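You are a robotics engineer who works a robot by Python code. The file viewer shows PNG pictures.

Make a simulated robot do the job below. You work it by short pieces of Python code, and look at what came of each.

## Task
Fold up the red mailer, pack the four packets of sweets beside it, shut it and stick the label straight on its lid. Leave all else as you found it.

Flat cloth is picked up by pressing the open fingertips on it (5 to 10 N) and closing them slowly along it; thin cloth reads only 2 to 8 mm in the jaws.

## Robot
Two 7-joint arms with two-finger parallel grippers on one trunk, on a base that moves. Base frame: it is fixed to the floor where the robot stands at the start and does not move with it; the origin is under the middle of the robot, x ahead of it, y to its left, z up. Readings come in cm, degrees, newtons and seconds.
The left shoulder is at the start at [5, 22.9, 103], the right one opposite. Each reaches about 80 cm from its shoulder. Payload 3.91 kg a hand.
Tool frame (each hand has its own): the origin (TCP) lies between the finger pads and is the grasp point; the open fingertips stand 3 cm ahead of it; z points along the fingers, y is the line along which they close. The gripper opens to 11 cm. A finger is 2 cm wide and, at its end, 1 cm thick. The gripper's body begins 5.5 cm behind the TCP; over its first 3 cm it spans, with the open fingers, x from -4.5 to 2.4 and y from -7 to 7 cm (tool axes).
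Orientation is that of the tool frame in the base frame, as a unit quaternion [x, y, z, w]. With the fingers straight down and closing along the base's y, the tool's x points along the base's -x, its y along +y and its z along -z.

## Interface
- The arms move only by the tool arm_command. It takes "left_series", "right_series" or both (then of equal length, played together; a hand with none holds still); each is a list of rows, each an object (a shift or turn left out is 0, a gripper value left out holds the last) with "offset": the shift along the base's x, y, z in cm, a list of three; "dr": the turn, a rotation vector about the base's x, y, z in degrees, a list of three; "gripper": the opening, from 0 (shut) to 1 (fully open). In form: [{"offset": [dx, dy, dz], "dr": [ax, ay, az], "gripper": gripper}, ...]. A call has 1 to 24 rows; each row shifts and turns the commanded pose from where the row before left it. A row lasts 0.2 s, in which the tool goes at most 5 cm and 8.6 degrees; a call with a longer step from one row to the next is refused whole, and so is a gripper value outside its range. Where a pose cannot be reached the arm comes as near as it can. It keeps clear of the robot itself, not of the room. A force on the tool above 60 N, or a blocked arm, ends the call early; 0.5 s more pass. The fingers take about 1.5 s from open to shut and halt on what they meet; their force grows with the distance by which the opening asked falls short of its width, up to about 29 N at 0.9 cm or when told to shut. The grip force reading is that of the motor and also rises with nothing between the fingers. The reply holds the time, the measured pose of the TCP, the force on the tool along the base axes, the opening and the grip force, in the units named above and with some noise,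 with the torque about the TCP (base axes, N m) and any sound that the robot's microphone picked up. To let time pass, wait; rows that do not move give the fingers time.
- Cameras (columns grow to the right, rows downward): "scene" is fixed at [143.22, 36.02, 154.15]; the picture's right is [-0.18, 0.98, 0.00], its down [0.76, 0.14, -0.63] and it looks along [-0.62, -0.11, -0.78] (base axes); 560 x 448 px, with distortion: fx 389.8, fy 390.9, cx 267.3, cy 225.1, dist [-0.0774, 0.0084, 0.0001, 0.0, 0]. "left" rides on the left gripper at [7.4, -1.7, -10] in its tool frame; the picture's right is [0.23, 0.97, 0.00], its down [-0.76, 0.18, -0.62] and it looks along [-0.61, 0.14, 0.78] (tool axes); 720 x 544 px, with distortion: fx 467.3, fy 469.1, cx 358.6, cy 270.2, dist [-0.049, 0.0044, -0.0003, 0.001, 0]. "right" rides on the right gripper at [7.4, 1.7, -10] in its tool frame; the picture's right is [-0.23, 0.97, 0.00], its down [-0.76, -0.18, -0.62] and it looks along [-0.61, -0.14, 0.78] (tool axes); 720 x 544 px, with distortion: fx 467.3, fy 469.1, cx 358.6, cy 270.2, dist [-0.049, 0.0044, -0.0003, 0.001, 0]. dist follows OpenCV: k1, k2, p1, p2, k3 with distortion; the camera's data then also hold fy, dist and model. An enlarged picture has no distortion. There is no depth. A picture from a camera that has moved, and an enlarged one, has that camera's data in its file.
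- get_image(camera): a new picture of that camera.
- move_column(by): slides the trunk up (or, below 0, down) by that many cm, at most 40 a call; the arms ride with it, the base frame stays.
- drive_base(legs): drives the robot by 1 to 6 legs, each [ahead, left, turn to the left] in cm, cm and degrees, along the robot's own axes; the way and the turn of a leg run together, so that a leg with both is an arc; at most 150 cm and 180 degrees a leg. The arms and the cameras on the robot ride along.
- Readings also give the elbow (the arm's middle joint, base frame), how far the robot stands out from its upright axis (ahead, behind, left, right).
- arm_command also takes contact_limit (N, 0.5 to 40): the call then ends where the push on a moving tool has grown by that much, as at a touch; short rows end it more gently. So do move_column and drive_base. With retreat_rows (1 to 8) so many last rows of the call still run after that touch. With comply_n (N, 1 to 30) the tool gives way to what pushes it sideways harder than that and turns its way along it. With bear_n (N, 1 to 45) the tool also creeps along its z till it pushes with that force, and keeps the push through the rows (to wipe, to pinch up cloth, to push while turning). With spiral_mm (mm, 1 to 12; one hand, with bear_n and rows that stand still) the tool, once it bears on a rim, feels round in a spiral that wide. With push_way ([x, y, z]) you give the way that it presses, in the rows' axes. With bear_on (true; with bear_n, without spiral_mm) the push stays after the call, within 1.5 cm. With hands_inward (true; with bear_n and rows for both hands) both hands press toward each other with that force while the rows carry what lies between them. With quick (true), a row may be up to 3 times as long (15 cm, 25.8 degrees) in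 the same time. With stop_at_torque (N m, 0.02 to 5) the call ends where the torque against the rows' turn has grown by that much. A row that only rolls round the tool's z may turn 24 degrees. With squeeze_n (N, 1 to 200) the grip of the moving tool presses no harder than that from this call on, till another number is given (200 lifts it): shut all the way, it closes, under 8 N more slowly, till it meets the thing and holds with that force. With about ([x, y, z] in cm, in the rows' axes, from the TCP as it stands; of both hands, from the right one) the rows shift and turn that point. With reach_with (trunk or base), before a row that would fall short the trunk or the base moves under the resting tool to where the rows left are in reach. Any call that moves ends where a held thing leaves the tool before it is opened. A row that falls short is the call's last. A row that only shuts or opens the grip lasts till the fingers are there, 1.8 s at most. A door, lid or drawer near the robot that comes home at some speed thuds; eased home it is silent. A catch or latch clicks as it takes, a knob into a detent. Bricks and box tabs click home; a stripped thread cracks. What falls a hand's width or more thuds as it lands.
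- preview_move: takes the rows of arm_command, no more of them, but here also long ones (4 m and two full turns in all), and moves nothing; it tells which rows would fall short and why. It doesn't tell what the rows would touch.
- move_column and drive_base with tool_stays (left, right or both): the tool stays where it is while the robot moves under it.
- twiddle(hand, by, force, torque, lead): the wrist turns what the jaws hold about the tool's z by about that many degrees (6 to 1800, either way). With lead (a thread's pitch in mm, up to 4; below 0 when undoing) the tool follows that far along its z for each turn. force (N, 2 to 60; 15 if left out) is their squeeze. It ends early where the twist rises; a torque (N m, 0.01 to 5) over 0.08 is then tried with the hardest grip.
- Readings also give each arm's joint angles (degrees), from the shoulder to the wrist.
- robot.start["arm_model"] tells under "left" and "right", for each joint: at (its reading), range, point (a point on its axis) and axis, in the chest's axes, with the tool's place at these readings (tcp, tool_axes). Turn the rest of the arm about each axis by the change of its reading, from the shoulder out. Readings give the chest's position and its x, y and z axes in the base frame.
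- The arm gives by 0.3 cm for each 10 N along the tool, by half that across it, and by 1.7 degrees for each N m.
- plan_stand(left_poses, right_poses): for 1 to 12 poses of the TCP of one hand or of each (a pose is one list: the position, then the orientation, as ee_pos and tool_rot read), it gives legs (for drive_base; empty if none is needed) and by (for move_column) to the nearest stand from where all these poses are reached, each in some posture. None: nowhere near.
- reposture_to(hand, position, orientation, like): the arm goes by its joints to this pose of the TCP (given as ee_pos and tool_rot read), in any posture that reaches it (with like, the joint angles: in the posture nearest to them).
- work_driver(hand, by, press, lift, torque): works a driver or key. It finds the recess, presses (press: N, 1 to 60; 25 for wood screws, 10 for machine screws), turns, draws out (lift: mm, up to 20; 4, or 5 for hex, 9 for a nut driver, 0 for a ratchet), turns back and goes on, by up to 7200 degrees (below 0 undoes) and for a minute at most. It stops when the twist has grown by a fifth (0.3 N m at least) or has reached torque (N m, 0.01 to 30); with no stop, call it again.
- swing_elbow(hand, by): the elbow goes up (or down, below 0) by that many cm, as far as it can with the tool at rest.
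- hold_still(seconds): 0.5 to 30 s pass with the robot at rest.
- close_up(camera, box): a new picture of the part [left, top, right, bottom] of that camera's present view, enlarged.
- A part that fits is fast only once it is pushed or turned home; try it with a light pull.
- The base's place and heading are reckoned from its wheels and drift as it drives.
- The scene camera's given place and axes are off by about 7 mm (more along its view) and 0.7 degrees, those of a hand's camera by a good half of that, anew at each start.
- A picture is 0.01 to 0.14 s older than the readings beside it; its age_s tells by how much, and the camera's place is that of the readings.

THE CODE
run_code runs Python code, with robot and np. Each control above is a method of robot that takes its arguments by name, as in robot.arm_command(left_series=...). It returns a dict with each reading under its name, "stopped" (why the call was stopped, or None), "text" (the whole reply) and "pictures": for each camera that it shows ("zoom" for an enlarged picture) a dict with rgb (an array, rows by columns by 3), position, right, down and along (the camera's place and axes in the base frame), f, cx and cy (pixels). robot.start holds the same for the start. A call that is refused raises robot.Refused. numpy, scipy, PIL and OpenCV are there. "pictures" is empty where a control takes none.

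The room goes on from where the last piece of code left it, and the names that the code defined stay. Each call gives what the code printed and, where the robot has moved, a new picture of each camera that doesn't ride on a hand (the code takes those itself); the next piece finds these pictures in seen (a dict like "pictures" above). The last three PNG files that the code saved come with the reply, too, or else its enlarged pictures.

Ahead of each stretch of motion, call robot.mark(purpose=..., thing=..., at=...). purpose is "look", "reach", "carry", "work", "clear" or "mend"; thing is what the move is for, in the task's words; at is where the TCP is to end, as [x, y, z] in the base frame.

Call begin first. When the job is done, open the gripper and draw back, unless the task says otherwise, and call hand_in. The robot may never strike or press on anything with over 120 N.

Request:
begin()

```text
The code runs in /workdir/runs/start0.
time_s: 0.0
left_ee_pos: [33.08, 37.72, 99.69]
left_tool_rot: [0.0, 1.0, 0.0, 0.0]
left_force: [0.7, -0.5, -0.1]
left_ft_torque: [-0.01, 0.02, -0.01]
left_opening: 11.0
left_finger_force: 0.0
left_joint angles: [1.1, 111.7, 17.0, 116.4, 117.5, -95.5, 30.9]
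left_elbow: [6.74, 51.59, 115.07]
right_ee_pos: [47.82, -4.24, 91.5]
right_tool_rot: [0.0, 1.0, 0.0, 0.0]
right_force: [-0.4, 0.6, 0.0]
right_ft_torque: [-0.03, -0.04, -0.03]
right_opening: 10.99
right_finger_force: 0.1
right_joint angles: [85.5, 16.4, -69.9, 85.9, -96.0, 108.4, -112.2]
right_elbow: [35.31, -29.65, 101.33]
trunk travel left (down, up): [-25.0, 25.3]
robot x, y, heading: [-0.05, 0.22, -0.0]
stands out: [52.4, 29.5, 58.7, 36.6]
chest position: [-0.08, 0.06, 103.0]
chest axes: [[1.0, 0.0, 0.0], [0.0, 1.0, 0.0], [0.0, 0.0, 1.0]]
at 0 s; pictures: scene
```

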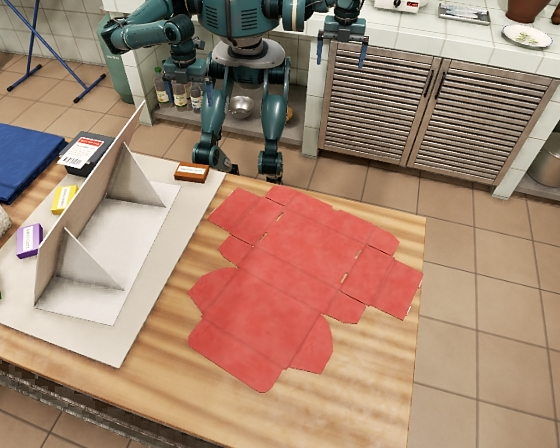

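```python
import numpy as np, cv2, json
from PIL import Image
print(robot.start.keys())
print(robot.start['text'] if 'text' in robot.start else '')
print(robot.start['arm_model'])
def save(p,name): Image.fromarray(p['rgb']).save(name)
r=robot.close_up(camera='scene',box=[170,160,450,410]); 
print({k:v for k,v in r['pictures']['zoom'].items() if k!='rgb'}, r['pictures']['zoom']['rgb'].shape)
save(r['pictures']['zoom'],'z1.png')
r=robot.close_up(camera='scene',box=[0,90,240,380]); save(r['pictures']['zoom'],'z2.png')
r=robot.get_image(camera='right'); save(r['pictures']['right'],'r.png')
print({k:v for k,v in r['pictures']['right'].items() if k!='rgb'})
```

```text
dict_keys(['stopped', 'text', 'time_s', 'left_ee_pos', 'left_tool_rot', 'left_force', 'left_ft_torque', 'left_opening', 'left_finger_force', 'left_joint angles', 'left_elbow', 'right_ee_pos', 'right_tool_rot', 'right_force', 'right_ft_torque', 'right_opening', 'right_finger_force', 'right_joint angles', 'right_elbow', 'trunk travel left (down, up)', 'robot x, y, heading', 'stands out', 'chest position', 'chest axes', 'pictures', 'arm_model'])
time_s: 0.0
left_ee_pos: [33.08, 37.72, 99.69]
left_tool_rot: [0.0, 1.0, 0.0, 0.0]
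left_force: [0.7, -0.5, -0.1]
left_ft_torque: [-0.01, 0.02, -0.01]
left_opening: 11.0
left_finger_force: 0.0
left_joint angles: [1.1, 111.7, 17.0, 116.4, 117.5, -95.5, 30.9]
left_elbow: [6.74, 51.59, 115.07]
right_ee_pos: [47.82, -4.24, 91.5]
right_tool_rot: [0.0, 1.0, 0.0, 0.0]
right_force: [-0.4, 0.6, 0.0]
right_ft_torque: [-0.03, -0.04, -0.03]
right_opening: 10.99
right_finger_force: 0.1
right_joint angles: [85.5, 16.4, -69.9, 85.9, -96.0, 108.4, -112.2]
right_elbow: [35.31, -29.65, 101.33]
trunk travel left (down, up): [-25.0, 25.3]
robot x, y, heading: [-0.05, 0.22, -0.0]
stands out: [52.4, 29.5, 58.7, 36.6]
chest position: [-0.08, 0.06, 103.0]
chest axes: [[1.0, 0.0, 0.0], [0.0, 1.0, 0.0], [0.0, 0.0, 1.0]]
{'left': {'at': [1.12, 111.71, 17.02, 116.41, 117.54, -95.5, 30.88], 'range': [[-66.0, 170.0], [-23.0, 147.0], [-147.0, 147.0], [2.0, 144.0], [-164.0, 164.0], [-115.0, 115.0], [-172.0, 172.0]], 'point': [[5.0, 16.46, 0.0], [5.0, 22.9, 0.0], [4.93, 31.54, 3.44], [6.68, 51.48, 12.05], [15.72, 48.16, 13.89], [33.15, 37.75, 15.84], [33.15, 37.75, 10.34]], 'axis': [[0.0, -1.0, 0.0], [0.9998, 0.0, 0.0195], [0.0072, -0.9291, -0.3698], [0.3099, 0.3537, -0.8825], [-0.8547, 0.5102, -0.0957], [-0.5125, -0.8587, -0.0002], [0.0, -0.0002, 1.0]], 'slides': [False, False, False, False, False, False, False], 'tcp': [33.15, 37.75, -3.16], 'tool_axes': [[-1.0, -0.0008, 0.0], [-0.0008, 1.0, 0.0002], [0.0, 0.0002, -1.0]]}, 'right': {'at': [85.45, 16.36, -69.9, 85.86, -95.99, 108.38, -112.25], 'range': [[-66.0, 170.0], [-23.0, 147.0], [-147.0, 147.0], [2.0, 144.0], [-164.0, 164.0], [-115.0, 115.0], [-172.0, 172.0]], 'point': [[5.0, -16.46, 0.0], [5.0, -22.9, 0.0], [13.9, -25.52, -0.71], [35.23, -29.83, -1.72], [40.55, -22.09, 1.11], [47.88, -4.17, 7.54], [47.88, -4.17, 2.04]], 'axis':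 [[0.0, -1.0, 0.0], [-0.0793, 0.0, -0.9968], [0.9565, -0.2817, -0.0761], [-0.022, -0.3297, 0.9438], [0.3594, 0.8783, 0.3152], [-0.9255, 0.3787, 0.0001], [-0.0001, 0.0, -1.0]], 'slides': [False, False, False, False, False, False, False], 'tcp': [47.88, -4.17, -11.46], 'tool_axes': [[-1.0, 0.0, 0.0001], [0.0, 1.0, 0.0], [-0.0001, 0.0, -1.0]]}}
{'position': array([143.22,  36.02, 154.15]), 'right': array([-0.1769,  0.9842,  0.    ]), 'down': array([ 0.763 ,  0.1372, -0.6316]), 'along': array([-0.6217, -0.1118, -0.7753]), 'f': 674.9, 'cx': 202.2, 'cy': 114.6, 'age_s': 0.031} (445, 560, 3)
{'position': array([ 40.44,  -2.52, 101.55]), 'right': array([0.2266, 0.9739, 0.0012]), 'down': array([ 0.7613, -0.1779,  0.6235]), 'along': array([ 0.6075, -0.1404, -0.7818]), 'f': 467.3, 'cx': 358.6, 'cy': 270.2, 'fy': 469.1, 'dist': array([-0.049 ,  0.0044, -0.0003,  0.001 ,  0.    ]), 'model': 'radial', 'age_s': 0.049}
at 0 s; pictures: z1.png, z2.png, r.png
```

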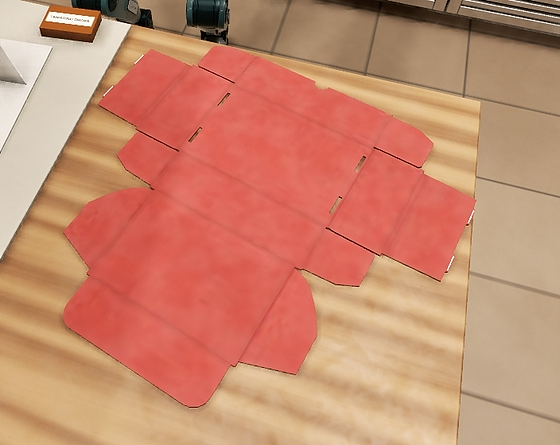

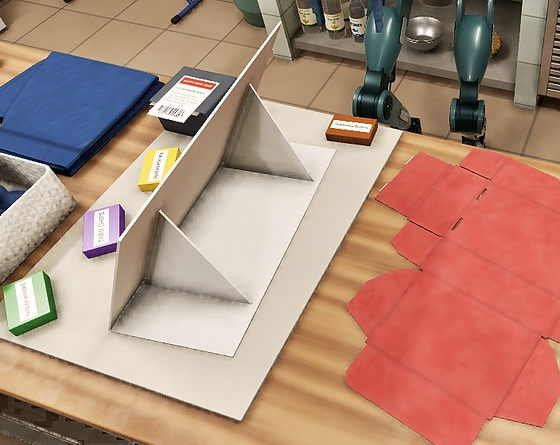

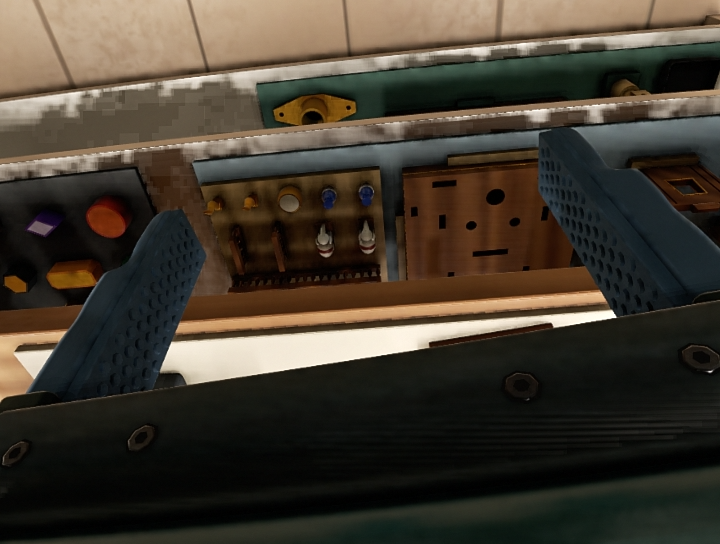

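```python
r=robot.get_image(camera='left'); save(r['pictures']['left'],'l.png'); L0=r['pictures']['left']
print({k:v for k,v in L0.items() if k!='rgb'})
S0=robot.get_image(camera='scene')['pictures']['scene']
print({k:v for k,v in S0.items() if k!='rgb'})
R0=robot.get_image(camera='right')['pictures']['right']
def ray(p,u,v):
    fx=p['f']; fy=p.get('fy',fx)
    d=p.get('dist',None)
    if d is not None:
        K=np.array([[fx,0,p['cx']],[0,fy,p['cy']],[0,0,1]])
        x,y=cv2.undistortPointsIter(np.array([[[u,v]]],float),K,np.array(d,float),None,None,(3,50,1e-9))[0,0]
    else:
        x=(u-p['cx'])/fx; y=(v-p['cy'])/fy
    w=np.array(p['along'])+x*np.array(p['right'])+y*np.array(p['down'])
    return np.array(p['position'],float), w/np.linalg.norm(w)
def hit(p,u,v,z):
    o,w=ray(p,u,v); return o+w*(z-o[2])/w[2]
def proj(p,P):
    P=np.atleast_2d(np.array(P,float))-np.array(p['position'])
    Z=P@np.array(p['along']); x=P@np.array(p['right'])/Z; y=P@np.array(p['down'])/Z
    d=p.get('dist',None)
    if d is not None:
        r2=x*x+y*y; k=1+d[0]*r2+d[1]*r2*r2+d[4]*r2**3
        x,y=x*k+2*d[2]*x*y+d[3]*(r2+2*x*x), y*k+d[2]*(r2+2*y*y)+2*d[3]*x*y
    return np.stack([p['cx']+p['f']*x,p['cy']+p.get('fy',p['f'])*y],1)
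def tri(obs):
    A=np.zeros((3,3));b=np.zeros(3)
    for p,u,v in obs:
        o,w=ray(p,u,v); M=np.eye(3)-np.outer(w,w); A+=M;b+=M@o
    X=np.linalg.solve(A,b)
    return X,[float(np.linalg.norm(np.cross(X-ray(p,u,v)[0],ray(p,u,v)[1]))) for p,u,v in obs]
for z in (70,75,80,85):
    print(z,[hit(S0,u,v,z).round(1).tolist() for u,v in [(425,217),(225,172),(405,447),(0,355)]])
print(proj(S0,[[47.82,-4.24,91.5],[33.08,37.72,99.69]]))
Image.fromarray(S0['rgb']).resize((1680,1344),Image.LANCZOS).save('s.png')
```

```text
{'position': array([ 25.73,  36.09, 109.8 ]), 'right': array([-2.278e-01,  9.738e-01, -5.000e-04]), 'down': array([0.7606, 0.1782, 0.6243]), 'along': array([ 0.608 ,  0.1419, -0.7811]), 'f': 467.3, 'cx': 358.6, 'cy': 270.2, 'fy': 469.1, 'dist': array([-0.049 ,  0.0044, -0.0003,  0.001 ,  0.    ]), 'model': 'radial', 'age_s': 0.019}
{'position': array([143.22,  36.02, 154.15]), 'right': array([-0.1769,  0.9842,  0.    ]), 'down': array([ 0.763 ,  0.1372, -0.6316]), 'along': array([-0.6217, -0.1118, -0.7753]), 'f': 389.8, 'cx': 267.3, 'cy': 225.1, 'fy': 390.9, 'dist': array([-0.0774,  0.0084,  0.0001,  0.    ,  0.    ]), 'model': 'radial', 'age_s': 0.031}
70 [[64.8, 67.9, 70.0], [57.0, 7.0, 70.0], [125.8, 60.2, 70.0], [123.9, -29.2, 70.0]]
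75 [[69.5, 66.0, 75.0], [62.1, 8.7, 75.0], [126.8, 58.7, 75.0], [125.0, -25.3, 75.0]]
80 [[74.1, 64.1, 80.0], [67.2, 10.5, 80.0], [127.9, 57.3, 80.0], [126.2, -21.5, 80.0]]
85 [[78.8, 62.2, 85.0], [72.4, 12.2, 85.0], [128.9, 55.9, 85.0], [127.3, -17.6, 85.0]]
[[189.36499542  91.9915091 ]
 [340.59059624  53.47447   ]]
at 0 s; pictures: l.png, s.png
```

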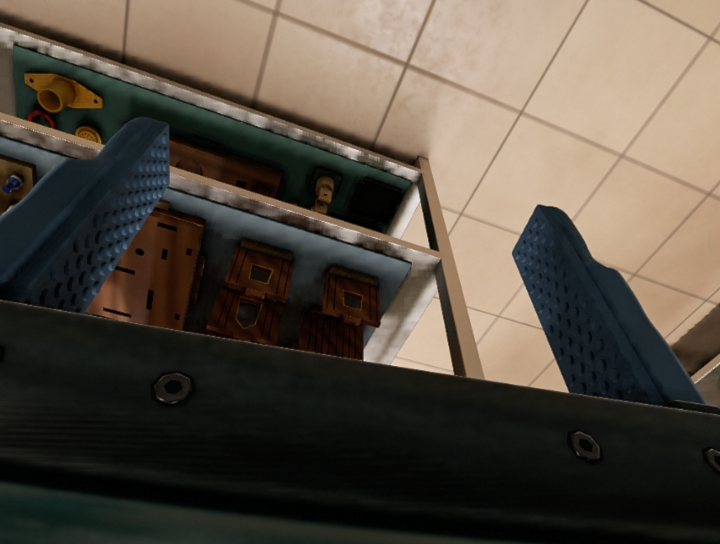

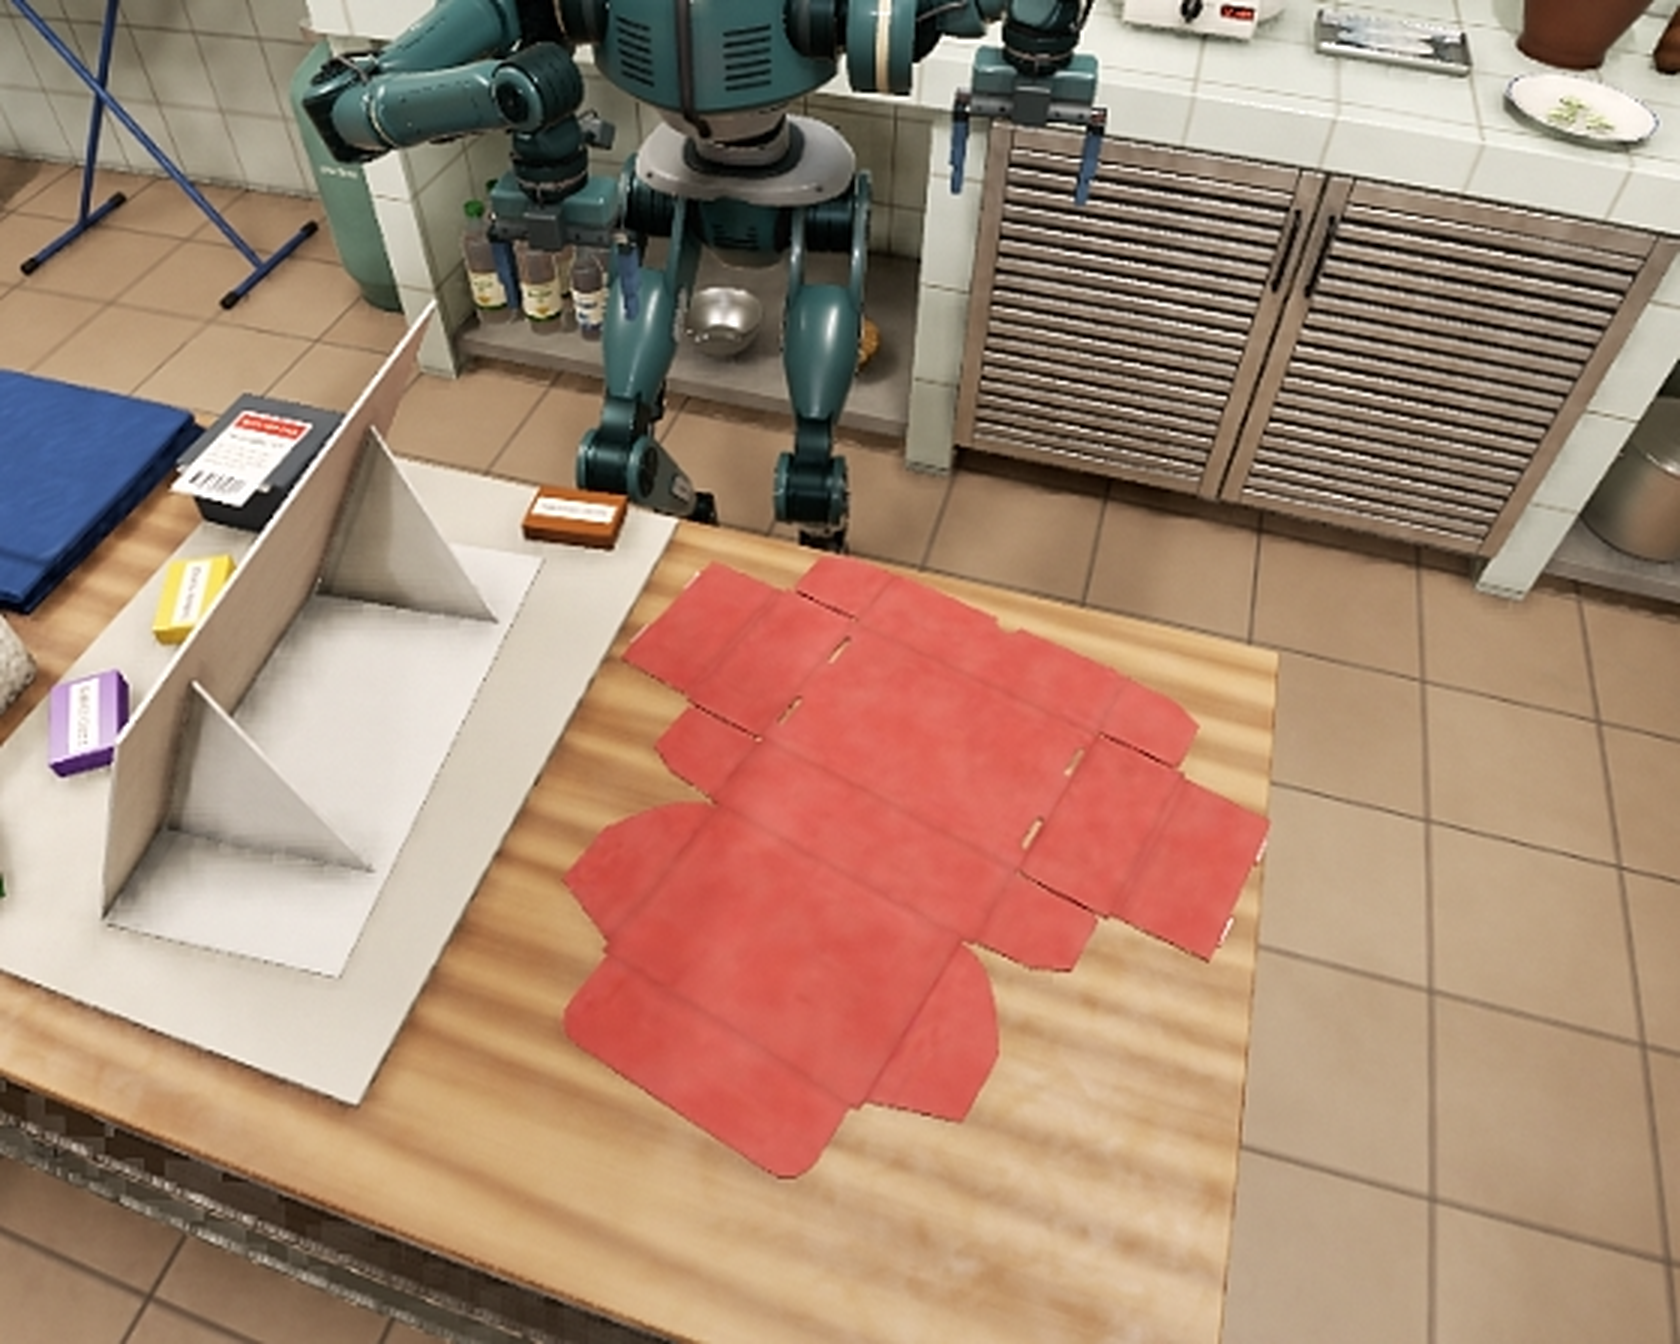

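```python
def zoom(cam,box,name=None):
    p=robot.close_up(camera=cam,box=box)['pictures']['zoom']
    if name: save(p,name)
    return p
Za=zoom('scene',[150,140,250,220],'a.png')
Zb=zoom('right',[400,270,640,400],'b.png')
Zc=zoom('scene',[35,115,135,195],'c.png')
print(Za['rgb'].shape,Zb['rgb'].shape,Zc['rgb'].shape)
```

```text
(445, 560, 3) (546, 720, 3) (445, 560, 3)
at 0 s; pictures: a.png, b.png, c.png
```

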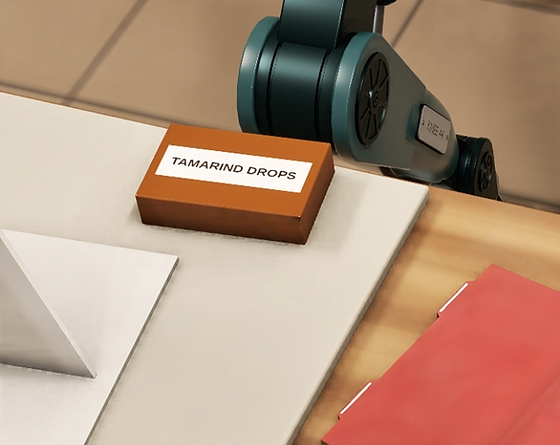

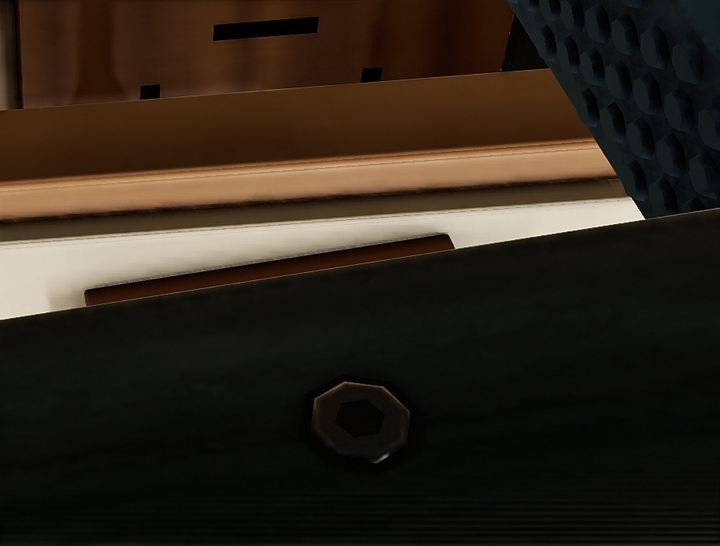

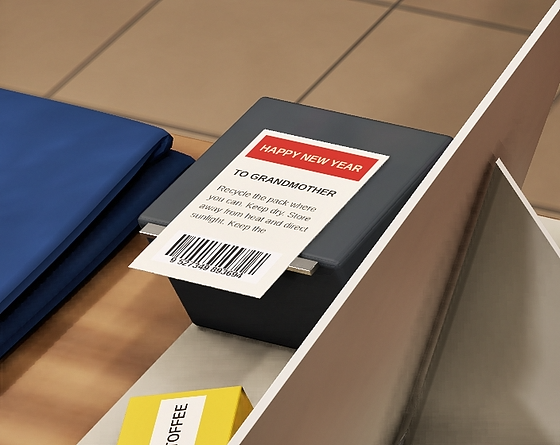

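```python
def plane(p,a,b):
    o,w1=ray(p,*a);_,w2=ray(p,*b); n=np.cross(w1,w2); return o,n/np.linalg.norm(n)
def lineint(p,uv,pl):
    o,w=ray(p,*uv); o2,n=pl; return o+w*((o2-o)@n)/(w@n)
pl=plane(Zb,(0,243),(630,199))
print(lineint(Za,(0,92),pl),lineint(Za,(429,186),pl))
pl=plane(Zb,(0,183),(590,141))
print('table',lineint(Za,(430,183),pl),lineint(Za,(560,213),pl))
for z in (72,73,74,75,76):
    print(z,hit(Zb,85,290,z).round(1),hit(Zb,447,233,z).round(1),hit(Za,143,224,z).round(1),hit(Za,305,243,z).round(1))
Zd=zoom('scene',[0,190,100,310],'a.png')
Ze=zoom('scene',[0,100,200,380],'b.png')
Zf=zoom('right',[0,300,200,420],'c.png')
```

```text
[ 62.8482255  -13.78708973  78.33845167] [65.94039289 10.42602974 78.43107477]
table [64.80263018 10.12091408 77.53876175] [65.76365284 17.17142967 77.51718206]
72 [73.1 -3.4 72. ] [73.1  7.6 72. ] [65.  -6.3 72. ] [64.9  2.7 72. ]
73 [72.  -3.4 73. ] [72.   7.3 73. ] [66.  -5.8 73. ] [65.8  3.2 73. ]
74 [70.9 -3.4 74. ] [70.9  6.9 74. ] [66.9 -5.3 74. ] [66.8  3.6 74. ]
75 [69.8 -3.3 75. ] [69.8  6.6 75. ] [67.9 -4.8 75. ] [67.8  4.  75. ]
76 [68.7 -3.3 76. ] [68.7  6.2 76. ] [68.8 -4.3 76. ] [68.7  4.4 76. ]
at 0 s; pictures: a.png, b.png, c.png
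```

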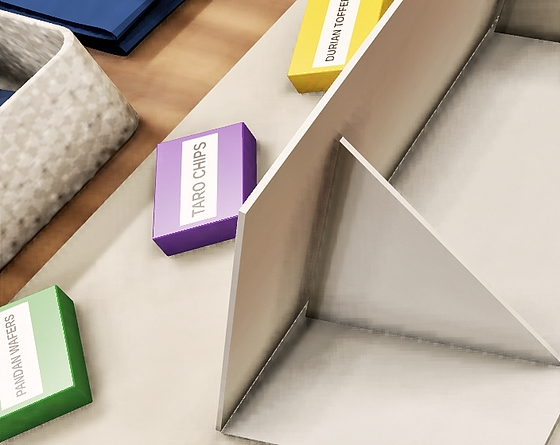

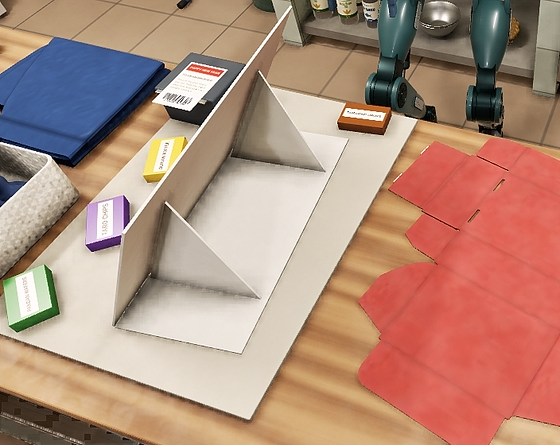

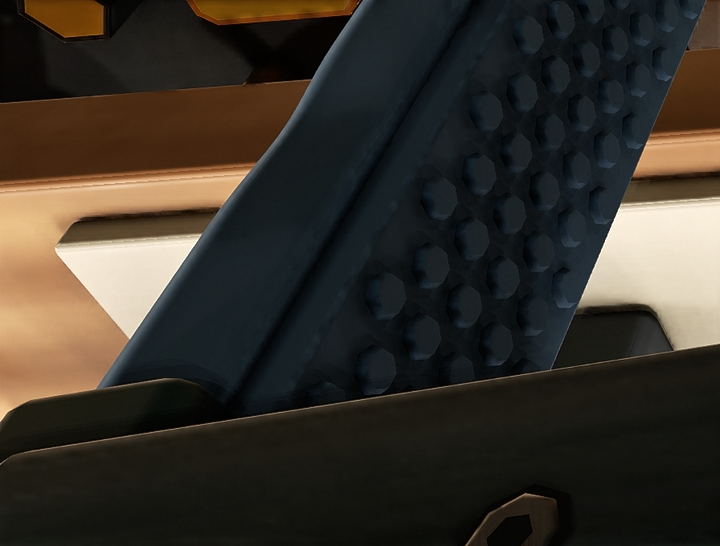

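```python
def ortho(pics,x0,x1,y0,y1,z,s=15,grid=5,name=None):
    # top view: up = +x, left = +y
    H=int((x1-x0)*s);W=int((y1-y0)*s)
    X=x1-(np.arange(H)+.5)/s; Y=y1-(np.arange(W)+.5)/s
    XX,YY=np.meshgrid(X,Y,indexing='ij')
    P=np.stack([XX.ravel(),YY.ravel(),np.full(XX.size,z)],1)
    out=np.zeros((H,W,3),np.uint8)
    for p in pics:
        uv=proj(p,P).astype(np.float32)
        Z=(P-np.array(p['position']))@np.array(p['along'])
        h,w=p['rgb'].shape[:2]
        m=((uv[:,0]>1)&(uv[:,0]<w-2)&(uv[:,1]>1)&(uv[:,1]<h-2)&(Z>1)).reshape(H,W)
        im=cv2.remap(p['rgb'],uv[:,0].reshape(H,W),uv[:,1].reshape(H,W),cv2.INTER_CUBIC)
        out[m]=im[m]
    if grid:
        for x in np.arange(np.ceil(x0/grid)*grid,x1,grid):
            r=int((x1-x)*s); cv2.line(out,(0,r),(12,r),(0,255,255),1); cv2.putText(out,'%g'%x,(14,r+4),0,.4,(0,255,255),1)
            for y in np.arange(np.ceil(y0/grid)*grid,y1,grid):
                c=int((y1-y)*s); cv2.circle(out,(c,r),1,(0,255,255),-1)
        for y in np.arange(np.ceil(y0/grid)*grid,y1,grid):
            c=int((y1-y)*s); cv2.line(out,(c,0),(c,12),(0,255,255),1); cv2.putText(out,'%g'%y,(c-8,24),0,.4,(0,255,255),1)
    if name: Image.fromarray(out).save(name)
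    return out
def tiles(x0,y0,x1,y1,w=100,h=80):
    T=[]
    for u in range(x0,x1,w-10):
        for v in range(y0,y1,h-10):
            uu=min(u,560-w);vv=min(v,448-h)
            T.append(zoom('scene',[uu,vv,uu+w,vv+h]))
    return T
T0=tiles(170,165,440,410)
o=ortho([S0]+T0,60,125,5,72,77.7,s=18,name='a.png')
T1=tiles(0,90,200,380)
o=ortho([S0]+T1,55,130,-45,20,78.4,s=14,name='b.png')
```

```text
at 0 s; pictures: a.png, b.png
```

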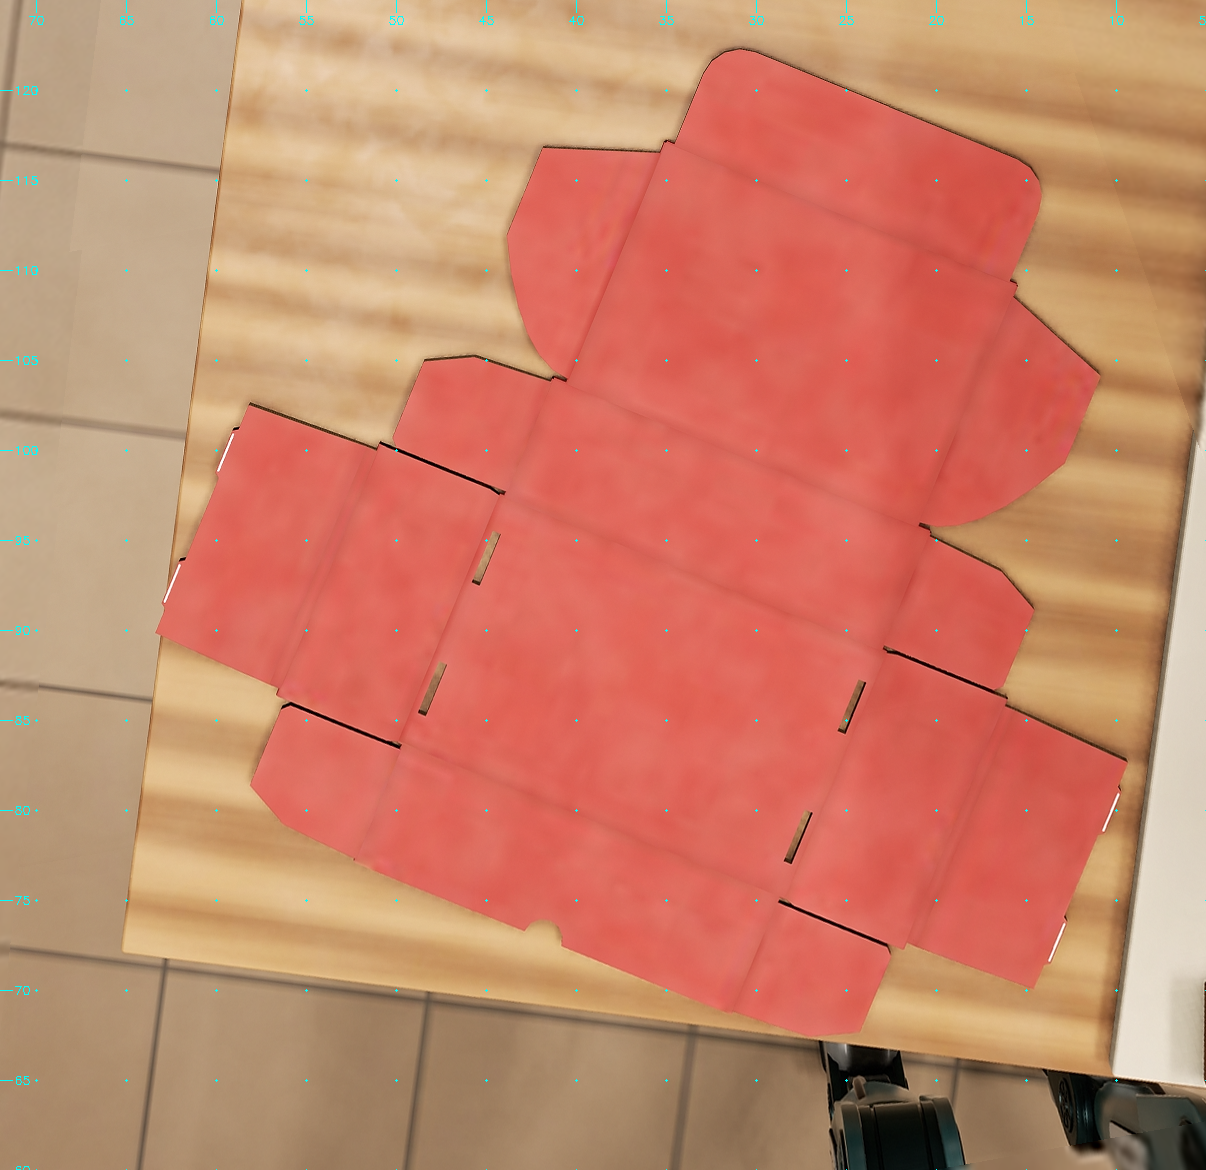

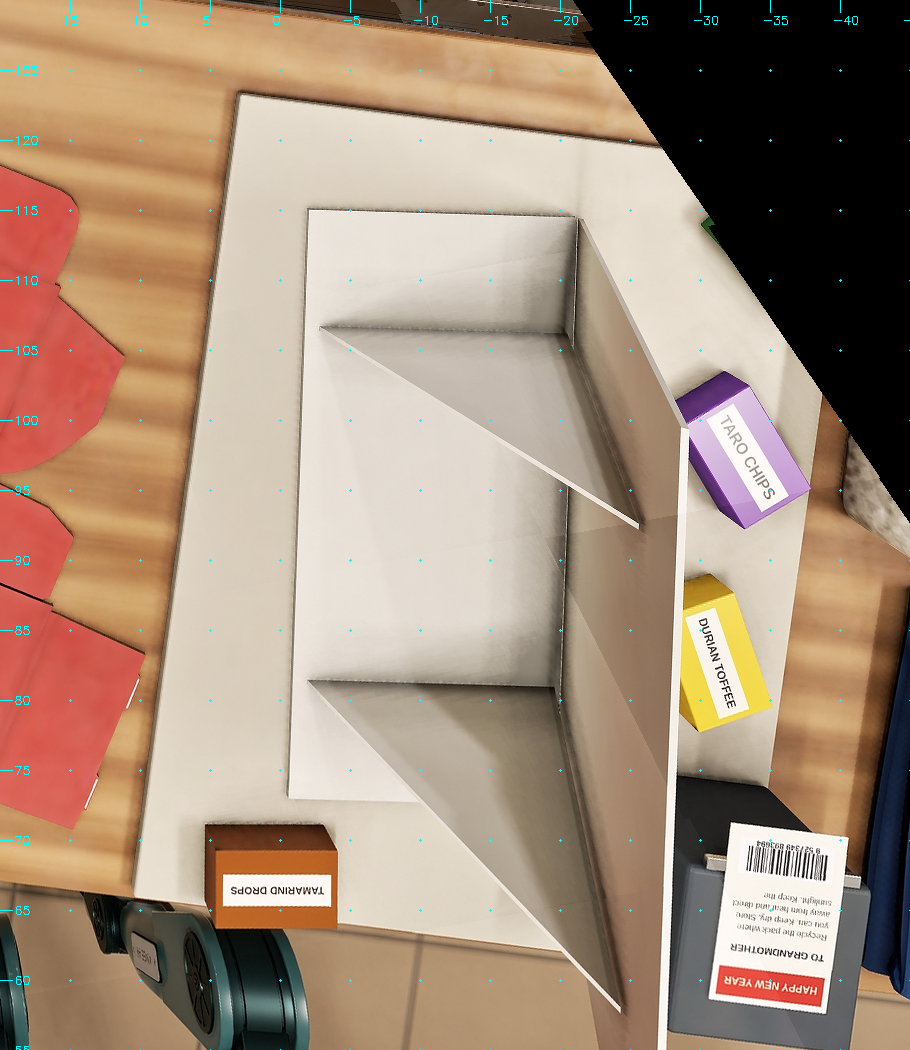

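```python
Za=zoom('scene',[350,260,430,330],'a.png')
Zb=zoom('scene',[240,330,340,400],'b.png')
Zc=zoom('scene',[150,0,380,200],'c.png')
```

```text
at 0 s; pictures: a.png, b.png, c.png
```

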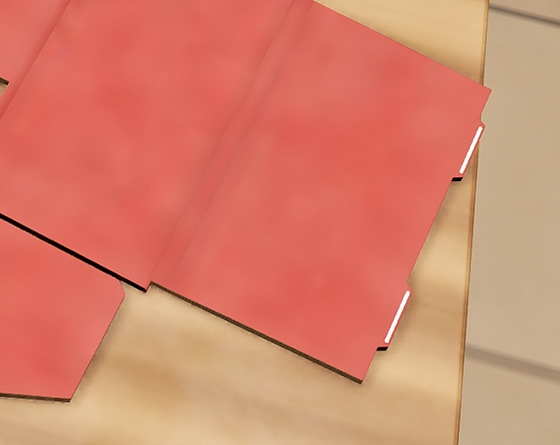

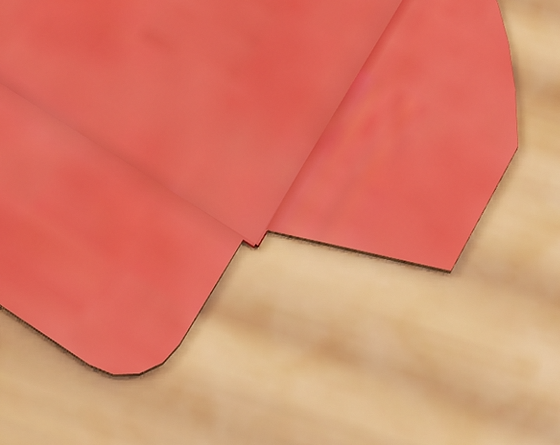

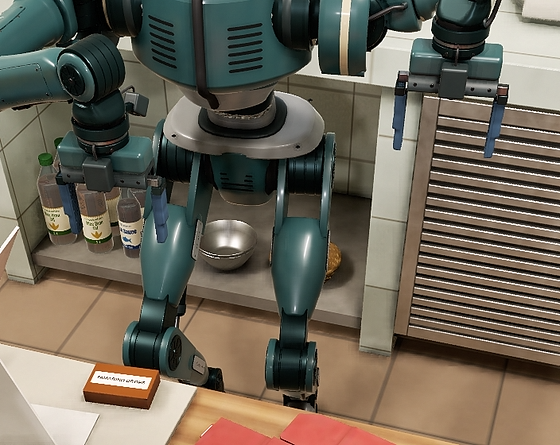

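```python
def ortho2(pics,O,ang,u0,u1,v0,v1,z,s=20,grid=2,name=None):
    a=np.radians(ang); eu=np.array([np.cos(a),np.sin(a)]); ev=np.array([-np.sin(a),np.cos(a)])
    H=int((u1-u0)*s);W=int((v1-v0)*s)
    U=u1-(np.arange(H)+.5)/s; V=v1-(np.arange(W)+.5)/s
    UU,VV=np.meshgrid(U,V,indexing='ij')
    XY=np.array(O[:2])+UU.ravel()[:,None]*eu+VV.ravel()[:,None]*ev
    P=np.c_[XY,np.full(len(XY),z)]
    out=np.zeros((H,W,3),np.uint8)
    for p in pics:
        uv=proj(p,P).astype(np.float32)
        D=P-np.array(p['position']); Z=D@np.array(p['along'])
        h,w=p['rgb'].shape[:2]
        m=((uv[:,0]>1)&(uv[:,0]<w-2)&(uv[:,1]>1)&(uv[:,1]<h-2)&(Z>.5*np.linalg.norm(D,axis=1))).reshape(H,W)
        im=cv2.remap(p['rgb'],uv[:,0].reshape(H,W),uv[:,1].reshape(H,W),cv2.INTER_CUBIC)
        out[m]=im[m]
    if grid:
        for x in np.arange(np.ceil(u0/grid)*grid,u1,grid):
            r=int((u1-x)*s); cv2.putText(out,'%g'%x,(2,r+4),0,.4,(0,255,255),1)
            for y in np.arange(np.ceil(v0/grid)*grid,v1,grid):
                c=int((v1-y)*s); cv2.circle(out,(c,r),1,(0,255,255),-1)
        for y in np.arange(np.ceil(v0/grid)*grid,v1,grid):
            c=int((v1-y)*s); cv2.putText(out,'%g'%y,(c-8,12),0,.4,(0,255,255),1)
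    if name: Image.fromarray(out).save(name)
    return out
def px2(c,r): return np.array([125-r/18,72-c/18])
sl=[px2(486,558),px2(432,688),px2(852,707),px2(798,837)]
O=np.mean(sl,0); d=(sl[0]+sl[1]-sl[2]-sl[3]); ang=np.degrees(np.arctan2(d[1],d[0]))-90
print(O,ang,np.linalg.norm(d)/2)
o=ortho2([S0]+T0,O,ang,-16,38,-28,28,77.7,s=25,name='a.png')
for z in (30,35,40,45): print(z,hit(S0,206,158,z),hit(S0,270,168,z))
```

```text
[86.25       36.33333333] -22.151426341598594 21.953725182362927
30 [  8.10106096 -18.17061428  30.        ] [ 9.67295827 13.28617053 30.        ]
35 [ 13.5428225  -15.98814894  35.        ] [15.05141343 14.20174965 35.        ]
40 [ 18.98458404 -13.80568361  40.        ] [20.4298686  15.11732877 40.        ]
45 [ 24.42634558 -11.62321827  45.        ] [25.80832376 16.03290788 45.        ]
at 0 s; pictures: a.png
```

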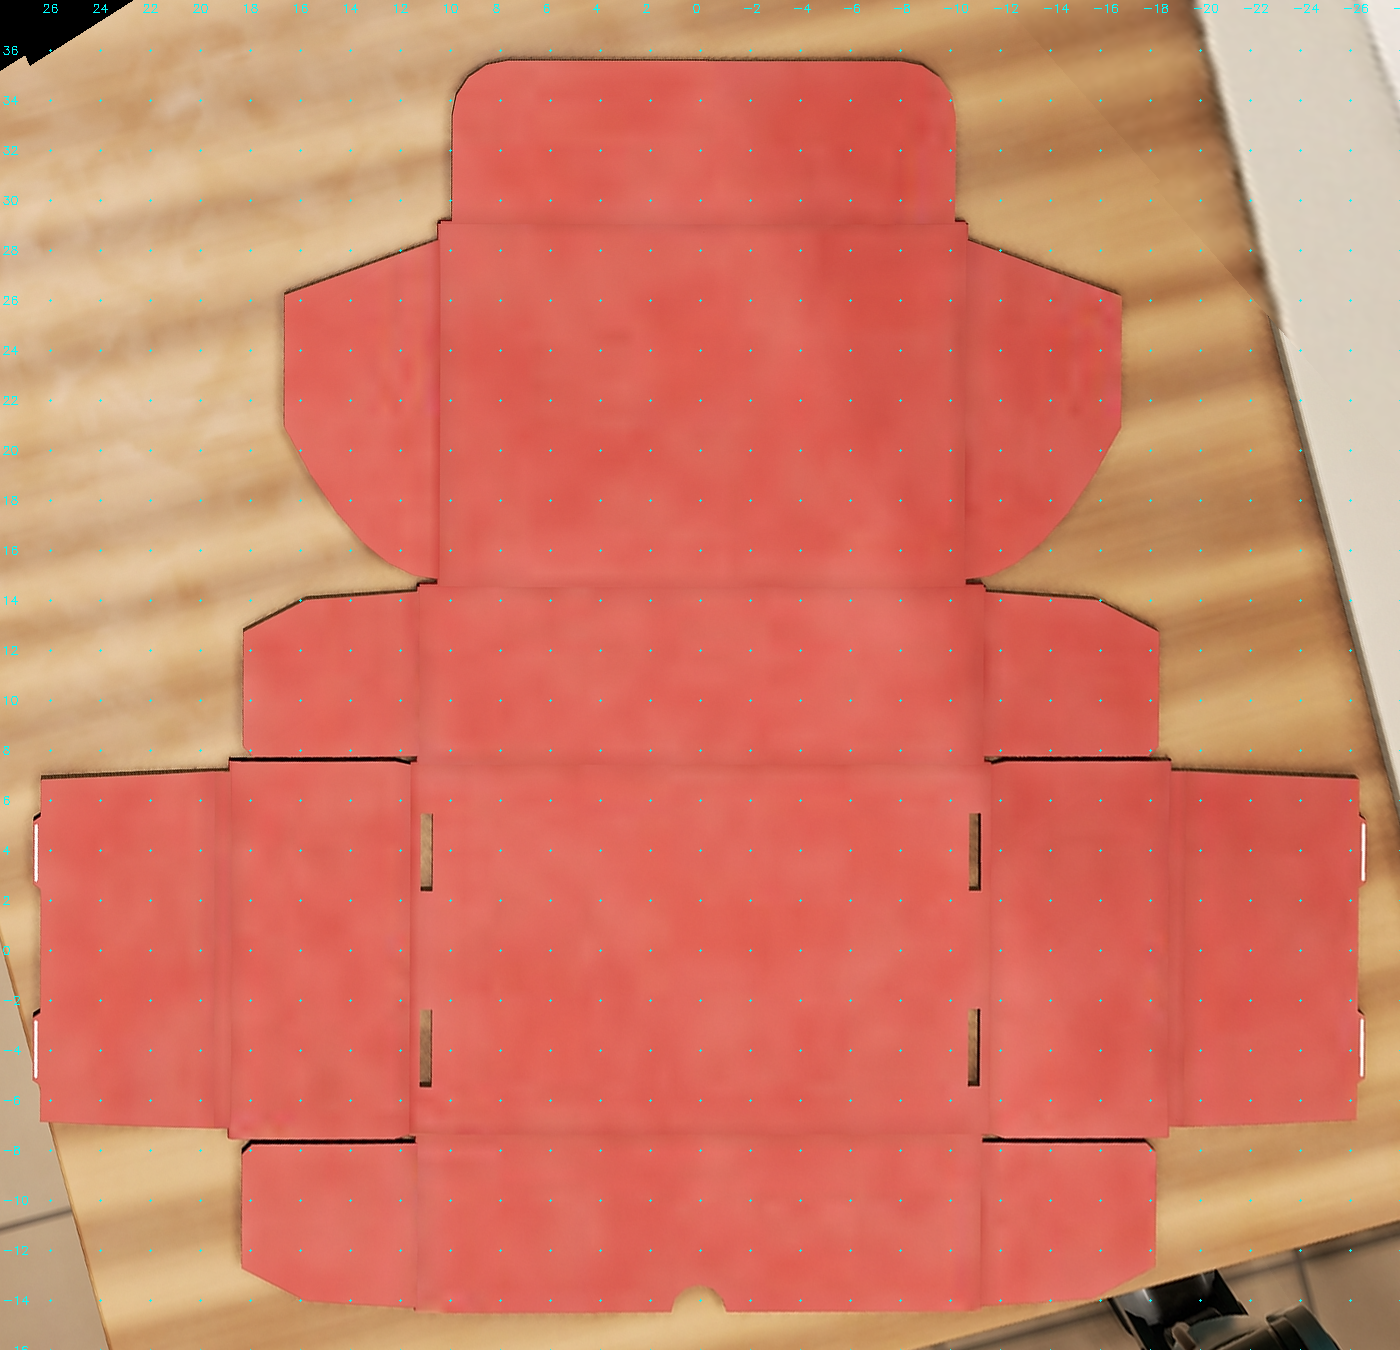

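```python
Za=zoom('left',[480,180,680,340],'a.png')
Zb=zoom('left',[40,100,240,260],'b.png')
Zc=zoom('scene',[300,0,393,75],'c.png')
```

```text
at 0 s; pictures: a.png, b.png, c.png
```

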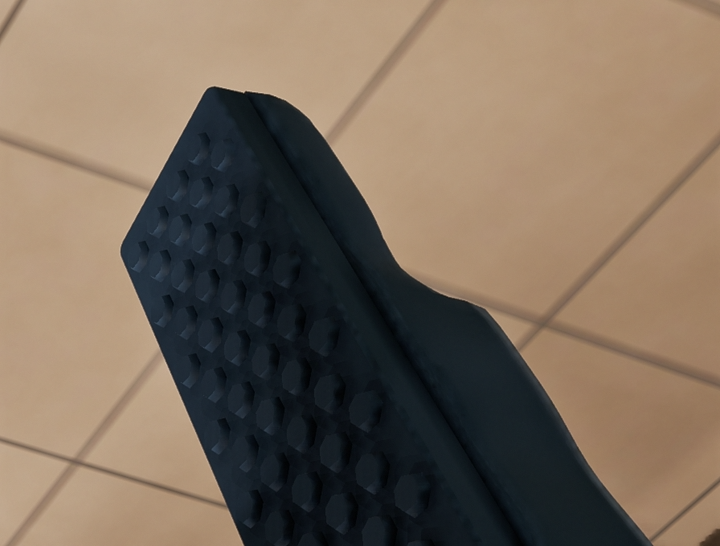

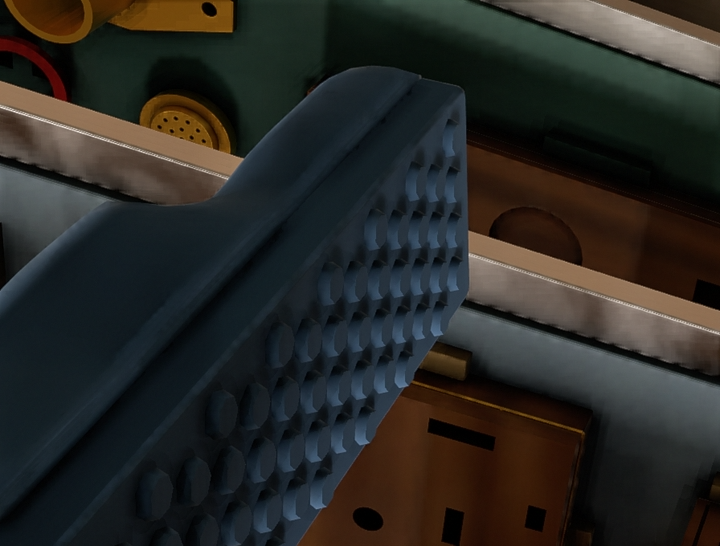

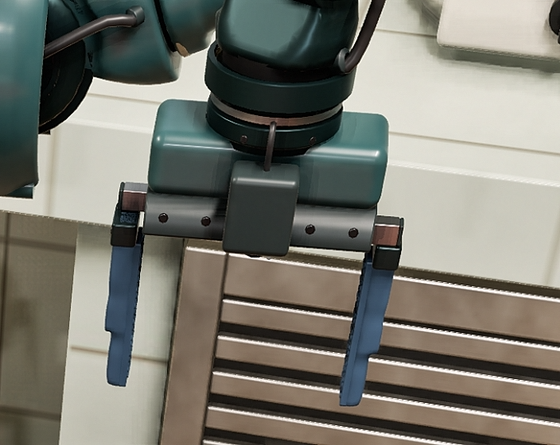

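```python
from scipy.spatial.transform import Rotation as Rot, Slerp
from scipy.optimize import least_squares
AM=robot.start['arm_model']
def rv(axis,deg): 
    a=np.array(axis,float); return Rot.from_rotvec(a/np.linalg.norm(a)*np.radians(deg)).as_matrix()
def fk(h,q,pts=False):
    m=AM[h]; R=np.eye(3); t=np.zeros(3); P=[]
    for i in range(7):
        p=np.array(m['point'][i]); Ri=rv(m['axis'][i],q[i]-m['at'][i])
        P.append(R@p+t)
        t=t+R@(p-Ri@p); R=R@Ri
    T=np.array(m['tool_axes']).T
    return (R@np.array(m['tcp'])+t, R@T, P) if pts else (R@np.array(m['tcp'])+t, R@T)
def ik(h,pos,R,chest,head,q0,n=1):
    C=rv([0,0,1],head); p=C.T@(np.array(pos)-chest); Rr=C.T@R
    lo,hi=np.array(AM[h]['range']).T
    def f(q):
        a,b=fk(h,q); return np.r_[a-p,20*Rot.from_matrix(b@Rr.T).as_rotvec(),0.0005*(q-q0)]
    s=least_squares(f,np.clip(q0,lo+2.1,hi-2.1),bounds=(lo+2,hi-2))
    return s.x,np.linalg.norm(s.fun[:6])
RD=np.diag([-1.,1,-1])
BOX={'O':np.array([86.25,36.33,77.5]),'a':-22.15}
def BR(): return rv([0,0,1],BOX['a'])
def B(u,v,z): return BOX['O']+BR()@np.array([u,v,z],float)
def toB(P): return BR().T@(np.array(P,float)-BOX['O'])
def ori(yaw=0,lu=0,lv=0):
    # yaw about vertical (0: camera toward the robot), then top of hand leans to +u by lu, to +v by lv (box frame)
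    return BR()@rv([1,0,0],-lv)@rv([0,1,0],lu)@rv([0,0,1],yaw)@RD
def tcp_from(tip,R,y=0,x=0): return np.array(tip)-R@np.array([x,y,3.0])
ch=np.array([37,48,106.]); hd=-7.3
qL=np.array(robot.start['left_joint angles']);qR=np.array(robot.start['right_joint angles'])
def chk(h,name,tip,R,y=0):
    q,e=ik(h,tcp_from(tip,R,y),R,ch,hd,qL if h=='left' else qR)
    el=rv([0,0,1],hd)@fk(h,q,True)[2][3]+ch
    print(h,name,round(e,2),q.round(0),el.round(0))
chk('left','hold0',B(-2,6,0),ori(0,-35))
BOX['O']=np.array([79.4,41.75,77.5])
chk('left','hold',B(-2,6,0),ori(0,-35))
chk('left','holdv',B(-1,6,0),ori(0,-5))
chk('right','back0',B(27.6,-13,0),ori(90,3),-5.5)
chk('right','back90',B(7.5,-13,18),ori(90,0,-20),-3)
chk('right','back115',B(-1,-13,16),ori(90,0,-20),-3)
chk('right','bear',B(8.7,-16,3.5),ori(0,0,-50))
chk('right','front0',B(-15,-8,-1.5),ori(90,-20,-10))
chk('right','front1',B(-5,-8,4),ori(90,0,-10))
chk('right','side0',B(-5.5,-27,-1.5),ori(0,0,-20))
chk('right','side1',B(-3,-5,7.5),ori(0,0,-20))
chk('left','side0',B(0,27,-1.5),ori(0,0,20))
chk('left','bear',B(8.7,16,3.5),ori(0,0,50))
print(ori(90)@np.array([1,0,0]),ori(90)@np.array([0,1,0]))
BOX['O']=np.array([86.25,36.33,77.5])
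```

```text
left hold0 9.99 [-64. 145.  47. 122.  50. -35.  91.] [ 71.  83. 116.]
left hold 5.78 [-64. 145.  44. 133.  42. -44. 103.] [ 71.  84. 116.]
left holdv 7.65 [-64. 145.  51. 119.  93. -46.  62.] [ 71.  83. 116.]
right back0 11.31 [ 113.   19. -145.   90.  -93.   39. -170.] [ 66.  12. 116.]
right back90 5.91 [  78.   43.  -53.  118.  -90.  102. -170.] [ 60.   2. 102.]
right back115 1.87 [  62.   39.  -38.  130.  -90.  111. -170.] [59.  4. 96.]
right bear 0.0 [  42.   62.  -49.  103.  -72.   56. -144.] [47. -3. 95.]
right front0 0.31 [  76.   20. -106.  142. -135.   97. -130.] [67. 12. 98.]
right front1 0.0 [  85.   39.  -90.  124.  -97.   79. -170.] [ 62.   4. 104.]
right side0 0.0 [  65.   87.  -87.  134.  -96.   58. -119.] [ 39.  -6. 104.]
right side1 0.0 [  66.   36.  -64.  121. -103.   90.  -87.] [61.  5. 96.]
left side0 0.35 [-64. 145.  25.  83. 152. -49. -10.] [ 71.  84. 116.]
left bear 7.73 [-64. 145.  39.  85. 162. -46.  -6.] [ 71.  84. 116.]
[-0.37703267 -0.92619996  0.        ] [-0.92619996  0.37703267  0.        ]
at 0 s; pictures: none, as the robot has not moved
```

```python
def swivel_solutions(h,pos,R,chest,head,N=25,sign=None):
    lo,hi=np.array(AM[h]['range']).T
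    out=[]
    rng=np.random.default_rng(0)
    C=rv([0,0,1],head); p=C.T@(np.array(pos)-chest); Rr=C.T@R
    mid=(lo+hi)/2; half=(hi-lo)/2
    def f(q):
        a,b=fk(h,q); return np.r_[a-p,20*Rot.from_matrix(b@Rr.T).as_rotvec(),0.05*((q-mid)/half)**3]
    seeds=[[60,45,-70,100,-90,80,-100],[60,45,70,100,90,-80,100],[60,45,-70,100,90,-80,0],[60,45,70,100,-90,80,0],[60,45,70,100,90,-80,0],[60,45,-70,100,-90,80,0]]
    for q0 in seeds:
        s=least_squares(f,np.array(q0,float),bounds=(lo+1,hi-1),max_nfev=80)
        e=np.linalg.norm(s.fun[:6]); m=np.min(np.minimum(s.x-lo,hi-s.x))
        out.append((round(e,2),round(m),s.x.round(0)))
    return out
def chk(h,name,tip,R,y=0):
    S=swivel_solutions(h,tcp_from(tip,R,y),R,ch,hd)
    S=[s for s in S if (s[2][5]<0)==(h=='left')]
    S.sort(key=lambda s:(s[0]>0.1,-s[1] if s[0]<=0.1 else s[0]))
    s=S[0]; el=rv([0,0,1],hd)@fk(h,s[2],True)[2][3]+ch
    print(h,name,s,el.round(0))
chk('left','hold0',B(-2,6,0),ori(0,-35))
BOX['O']=np.array([79.4,41.75,77.5])
chk('left','hold',B(-2,6,0),ori(0,-35))
chk('left','holdv',B(-1,6,0),ori(0,-5))
chk('right','back0',B(27.6,-13,0),ori(-90,3),5.5)
chk('right','back90',B(7.5,-13,18),ori(-90,0,-20),3)
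chk('right','back115',B(-1,-13,16),ori(-90,0,-20),3)
chk('right','bear',B(8.7,-16,3.5),ori(0,0,-50))
chk('right','front0',B(-15,-8,-1.5),ori(-90,-20,-10))
chk('right','front1',B(-5,-8,4),ori(-90,0,-20))
chk('left','side0',B(0,27,-1.5),ori(0,0,20))
chk('left','bear',B(8.7,16,3.5),ori(0,0,50))
print(ori(-90)@np.array([1,0,0]),ori(-90)@np.array([0,1,0]))
BOX['O']=np.array([86.25,36.33,77.5])
# shelves under the table: front edges from both hand cameras
X,e=tri([(R0,313,108),(L0,55,95)]); print('yellow part on low shelf',X,e)
X,e=tri([(R0,366,194),(L0,14,183)]); print('blue part on upper shelf',X,e)
for z in (X[2]-4,X[2]-2): print(hit(R0,300,140,z),hit(R0,520,115,z),hit(L0,440,255,z))
print('leg foot',hit(L0,424,157,0))
```

```text
left hold0 (np.float64(0.0), 36, array([ 72.,  24., -89., 108.,  39., -77.,  73.])) [74. 77. 97.]
left hold (np.float64(0.0), 17, array([ 70.,  34., -93., 127.,  34., -82.,  81.])) [72. 82. 97.]
left holdv (np.float64(0.0), 36, array([ 87.,  25., -98., 103.,  80., -79.,  65.])) [ 75.  78. 104.]
right back0 (np.float64(0.0), 31, array([ 87.,  20., -97.,  47., -85.,  84., -48.])) [ 67.  12. 104.]
right back90 (np.float64(0.0), 34, array([105.,  52., -89., 110., -71.,  79., -16.])) [ 56.  -1. 111.]
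right back115 (np.float64(0.0), 15, array([103.,  56., -86., 129., -75.,  77.,  -2.])) [ 54.  -2. 110.]
right bear (np.float64(0.0), 32, array([  24.,   46.,  -18.,  103.,  -89.,   76., -140.])) [47.  2. 87.]
right front0 (np.float64(0.0), 1, array([  90.,   15., -116.,  143., -131.,   87.,   60.])) [ 68.  15. 105.]
right front1 (np.float64(0.0), 16, array([  82.,   46.,  -89.,  128., -100.,   69.,    7.])) [ 59.   1. 103.]
left side0 (np.float64(0.0), 36, array([ 72.,  51., -80.,  82.,  99., -79.,  13.])) [ 68.  90. 100.]
left bear (np.float64(0.0), 28, array([ 66.,  30., -61.,  55., 113., -87.,   3.])) [72. 81. 96.]
[0.37703267 0.92619996 0.        ] [ 0.92619996 -0.37703267  0.        ]
yellow part on low shelf [ 68.45722036 -17.38348256  15.61664018] [0.4610568584423485, 0.4610568584423656]
blue part on upper shelf [70.72819565 -8.55209071 46.33939174] [0.15605273568929517, 0.15605273568930714]
[ 63.15472553 -15.75153487  42.33939174] [66.28862326 12.95619929 42.33939174] [71.4885504  61.84052801 42.33939174]
[ 62.38747364 -15.30460364  44.33939174] [65.41551542 12.43344839 44.33939174] [70.13194981 61.07710388 44.33939174]
leg foot [ 7.18820702e+01  6.38166323e+01 -1.42108547e-14]
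at 0 s; pictures: none, as the robot has not moved
```

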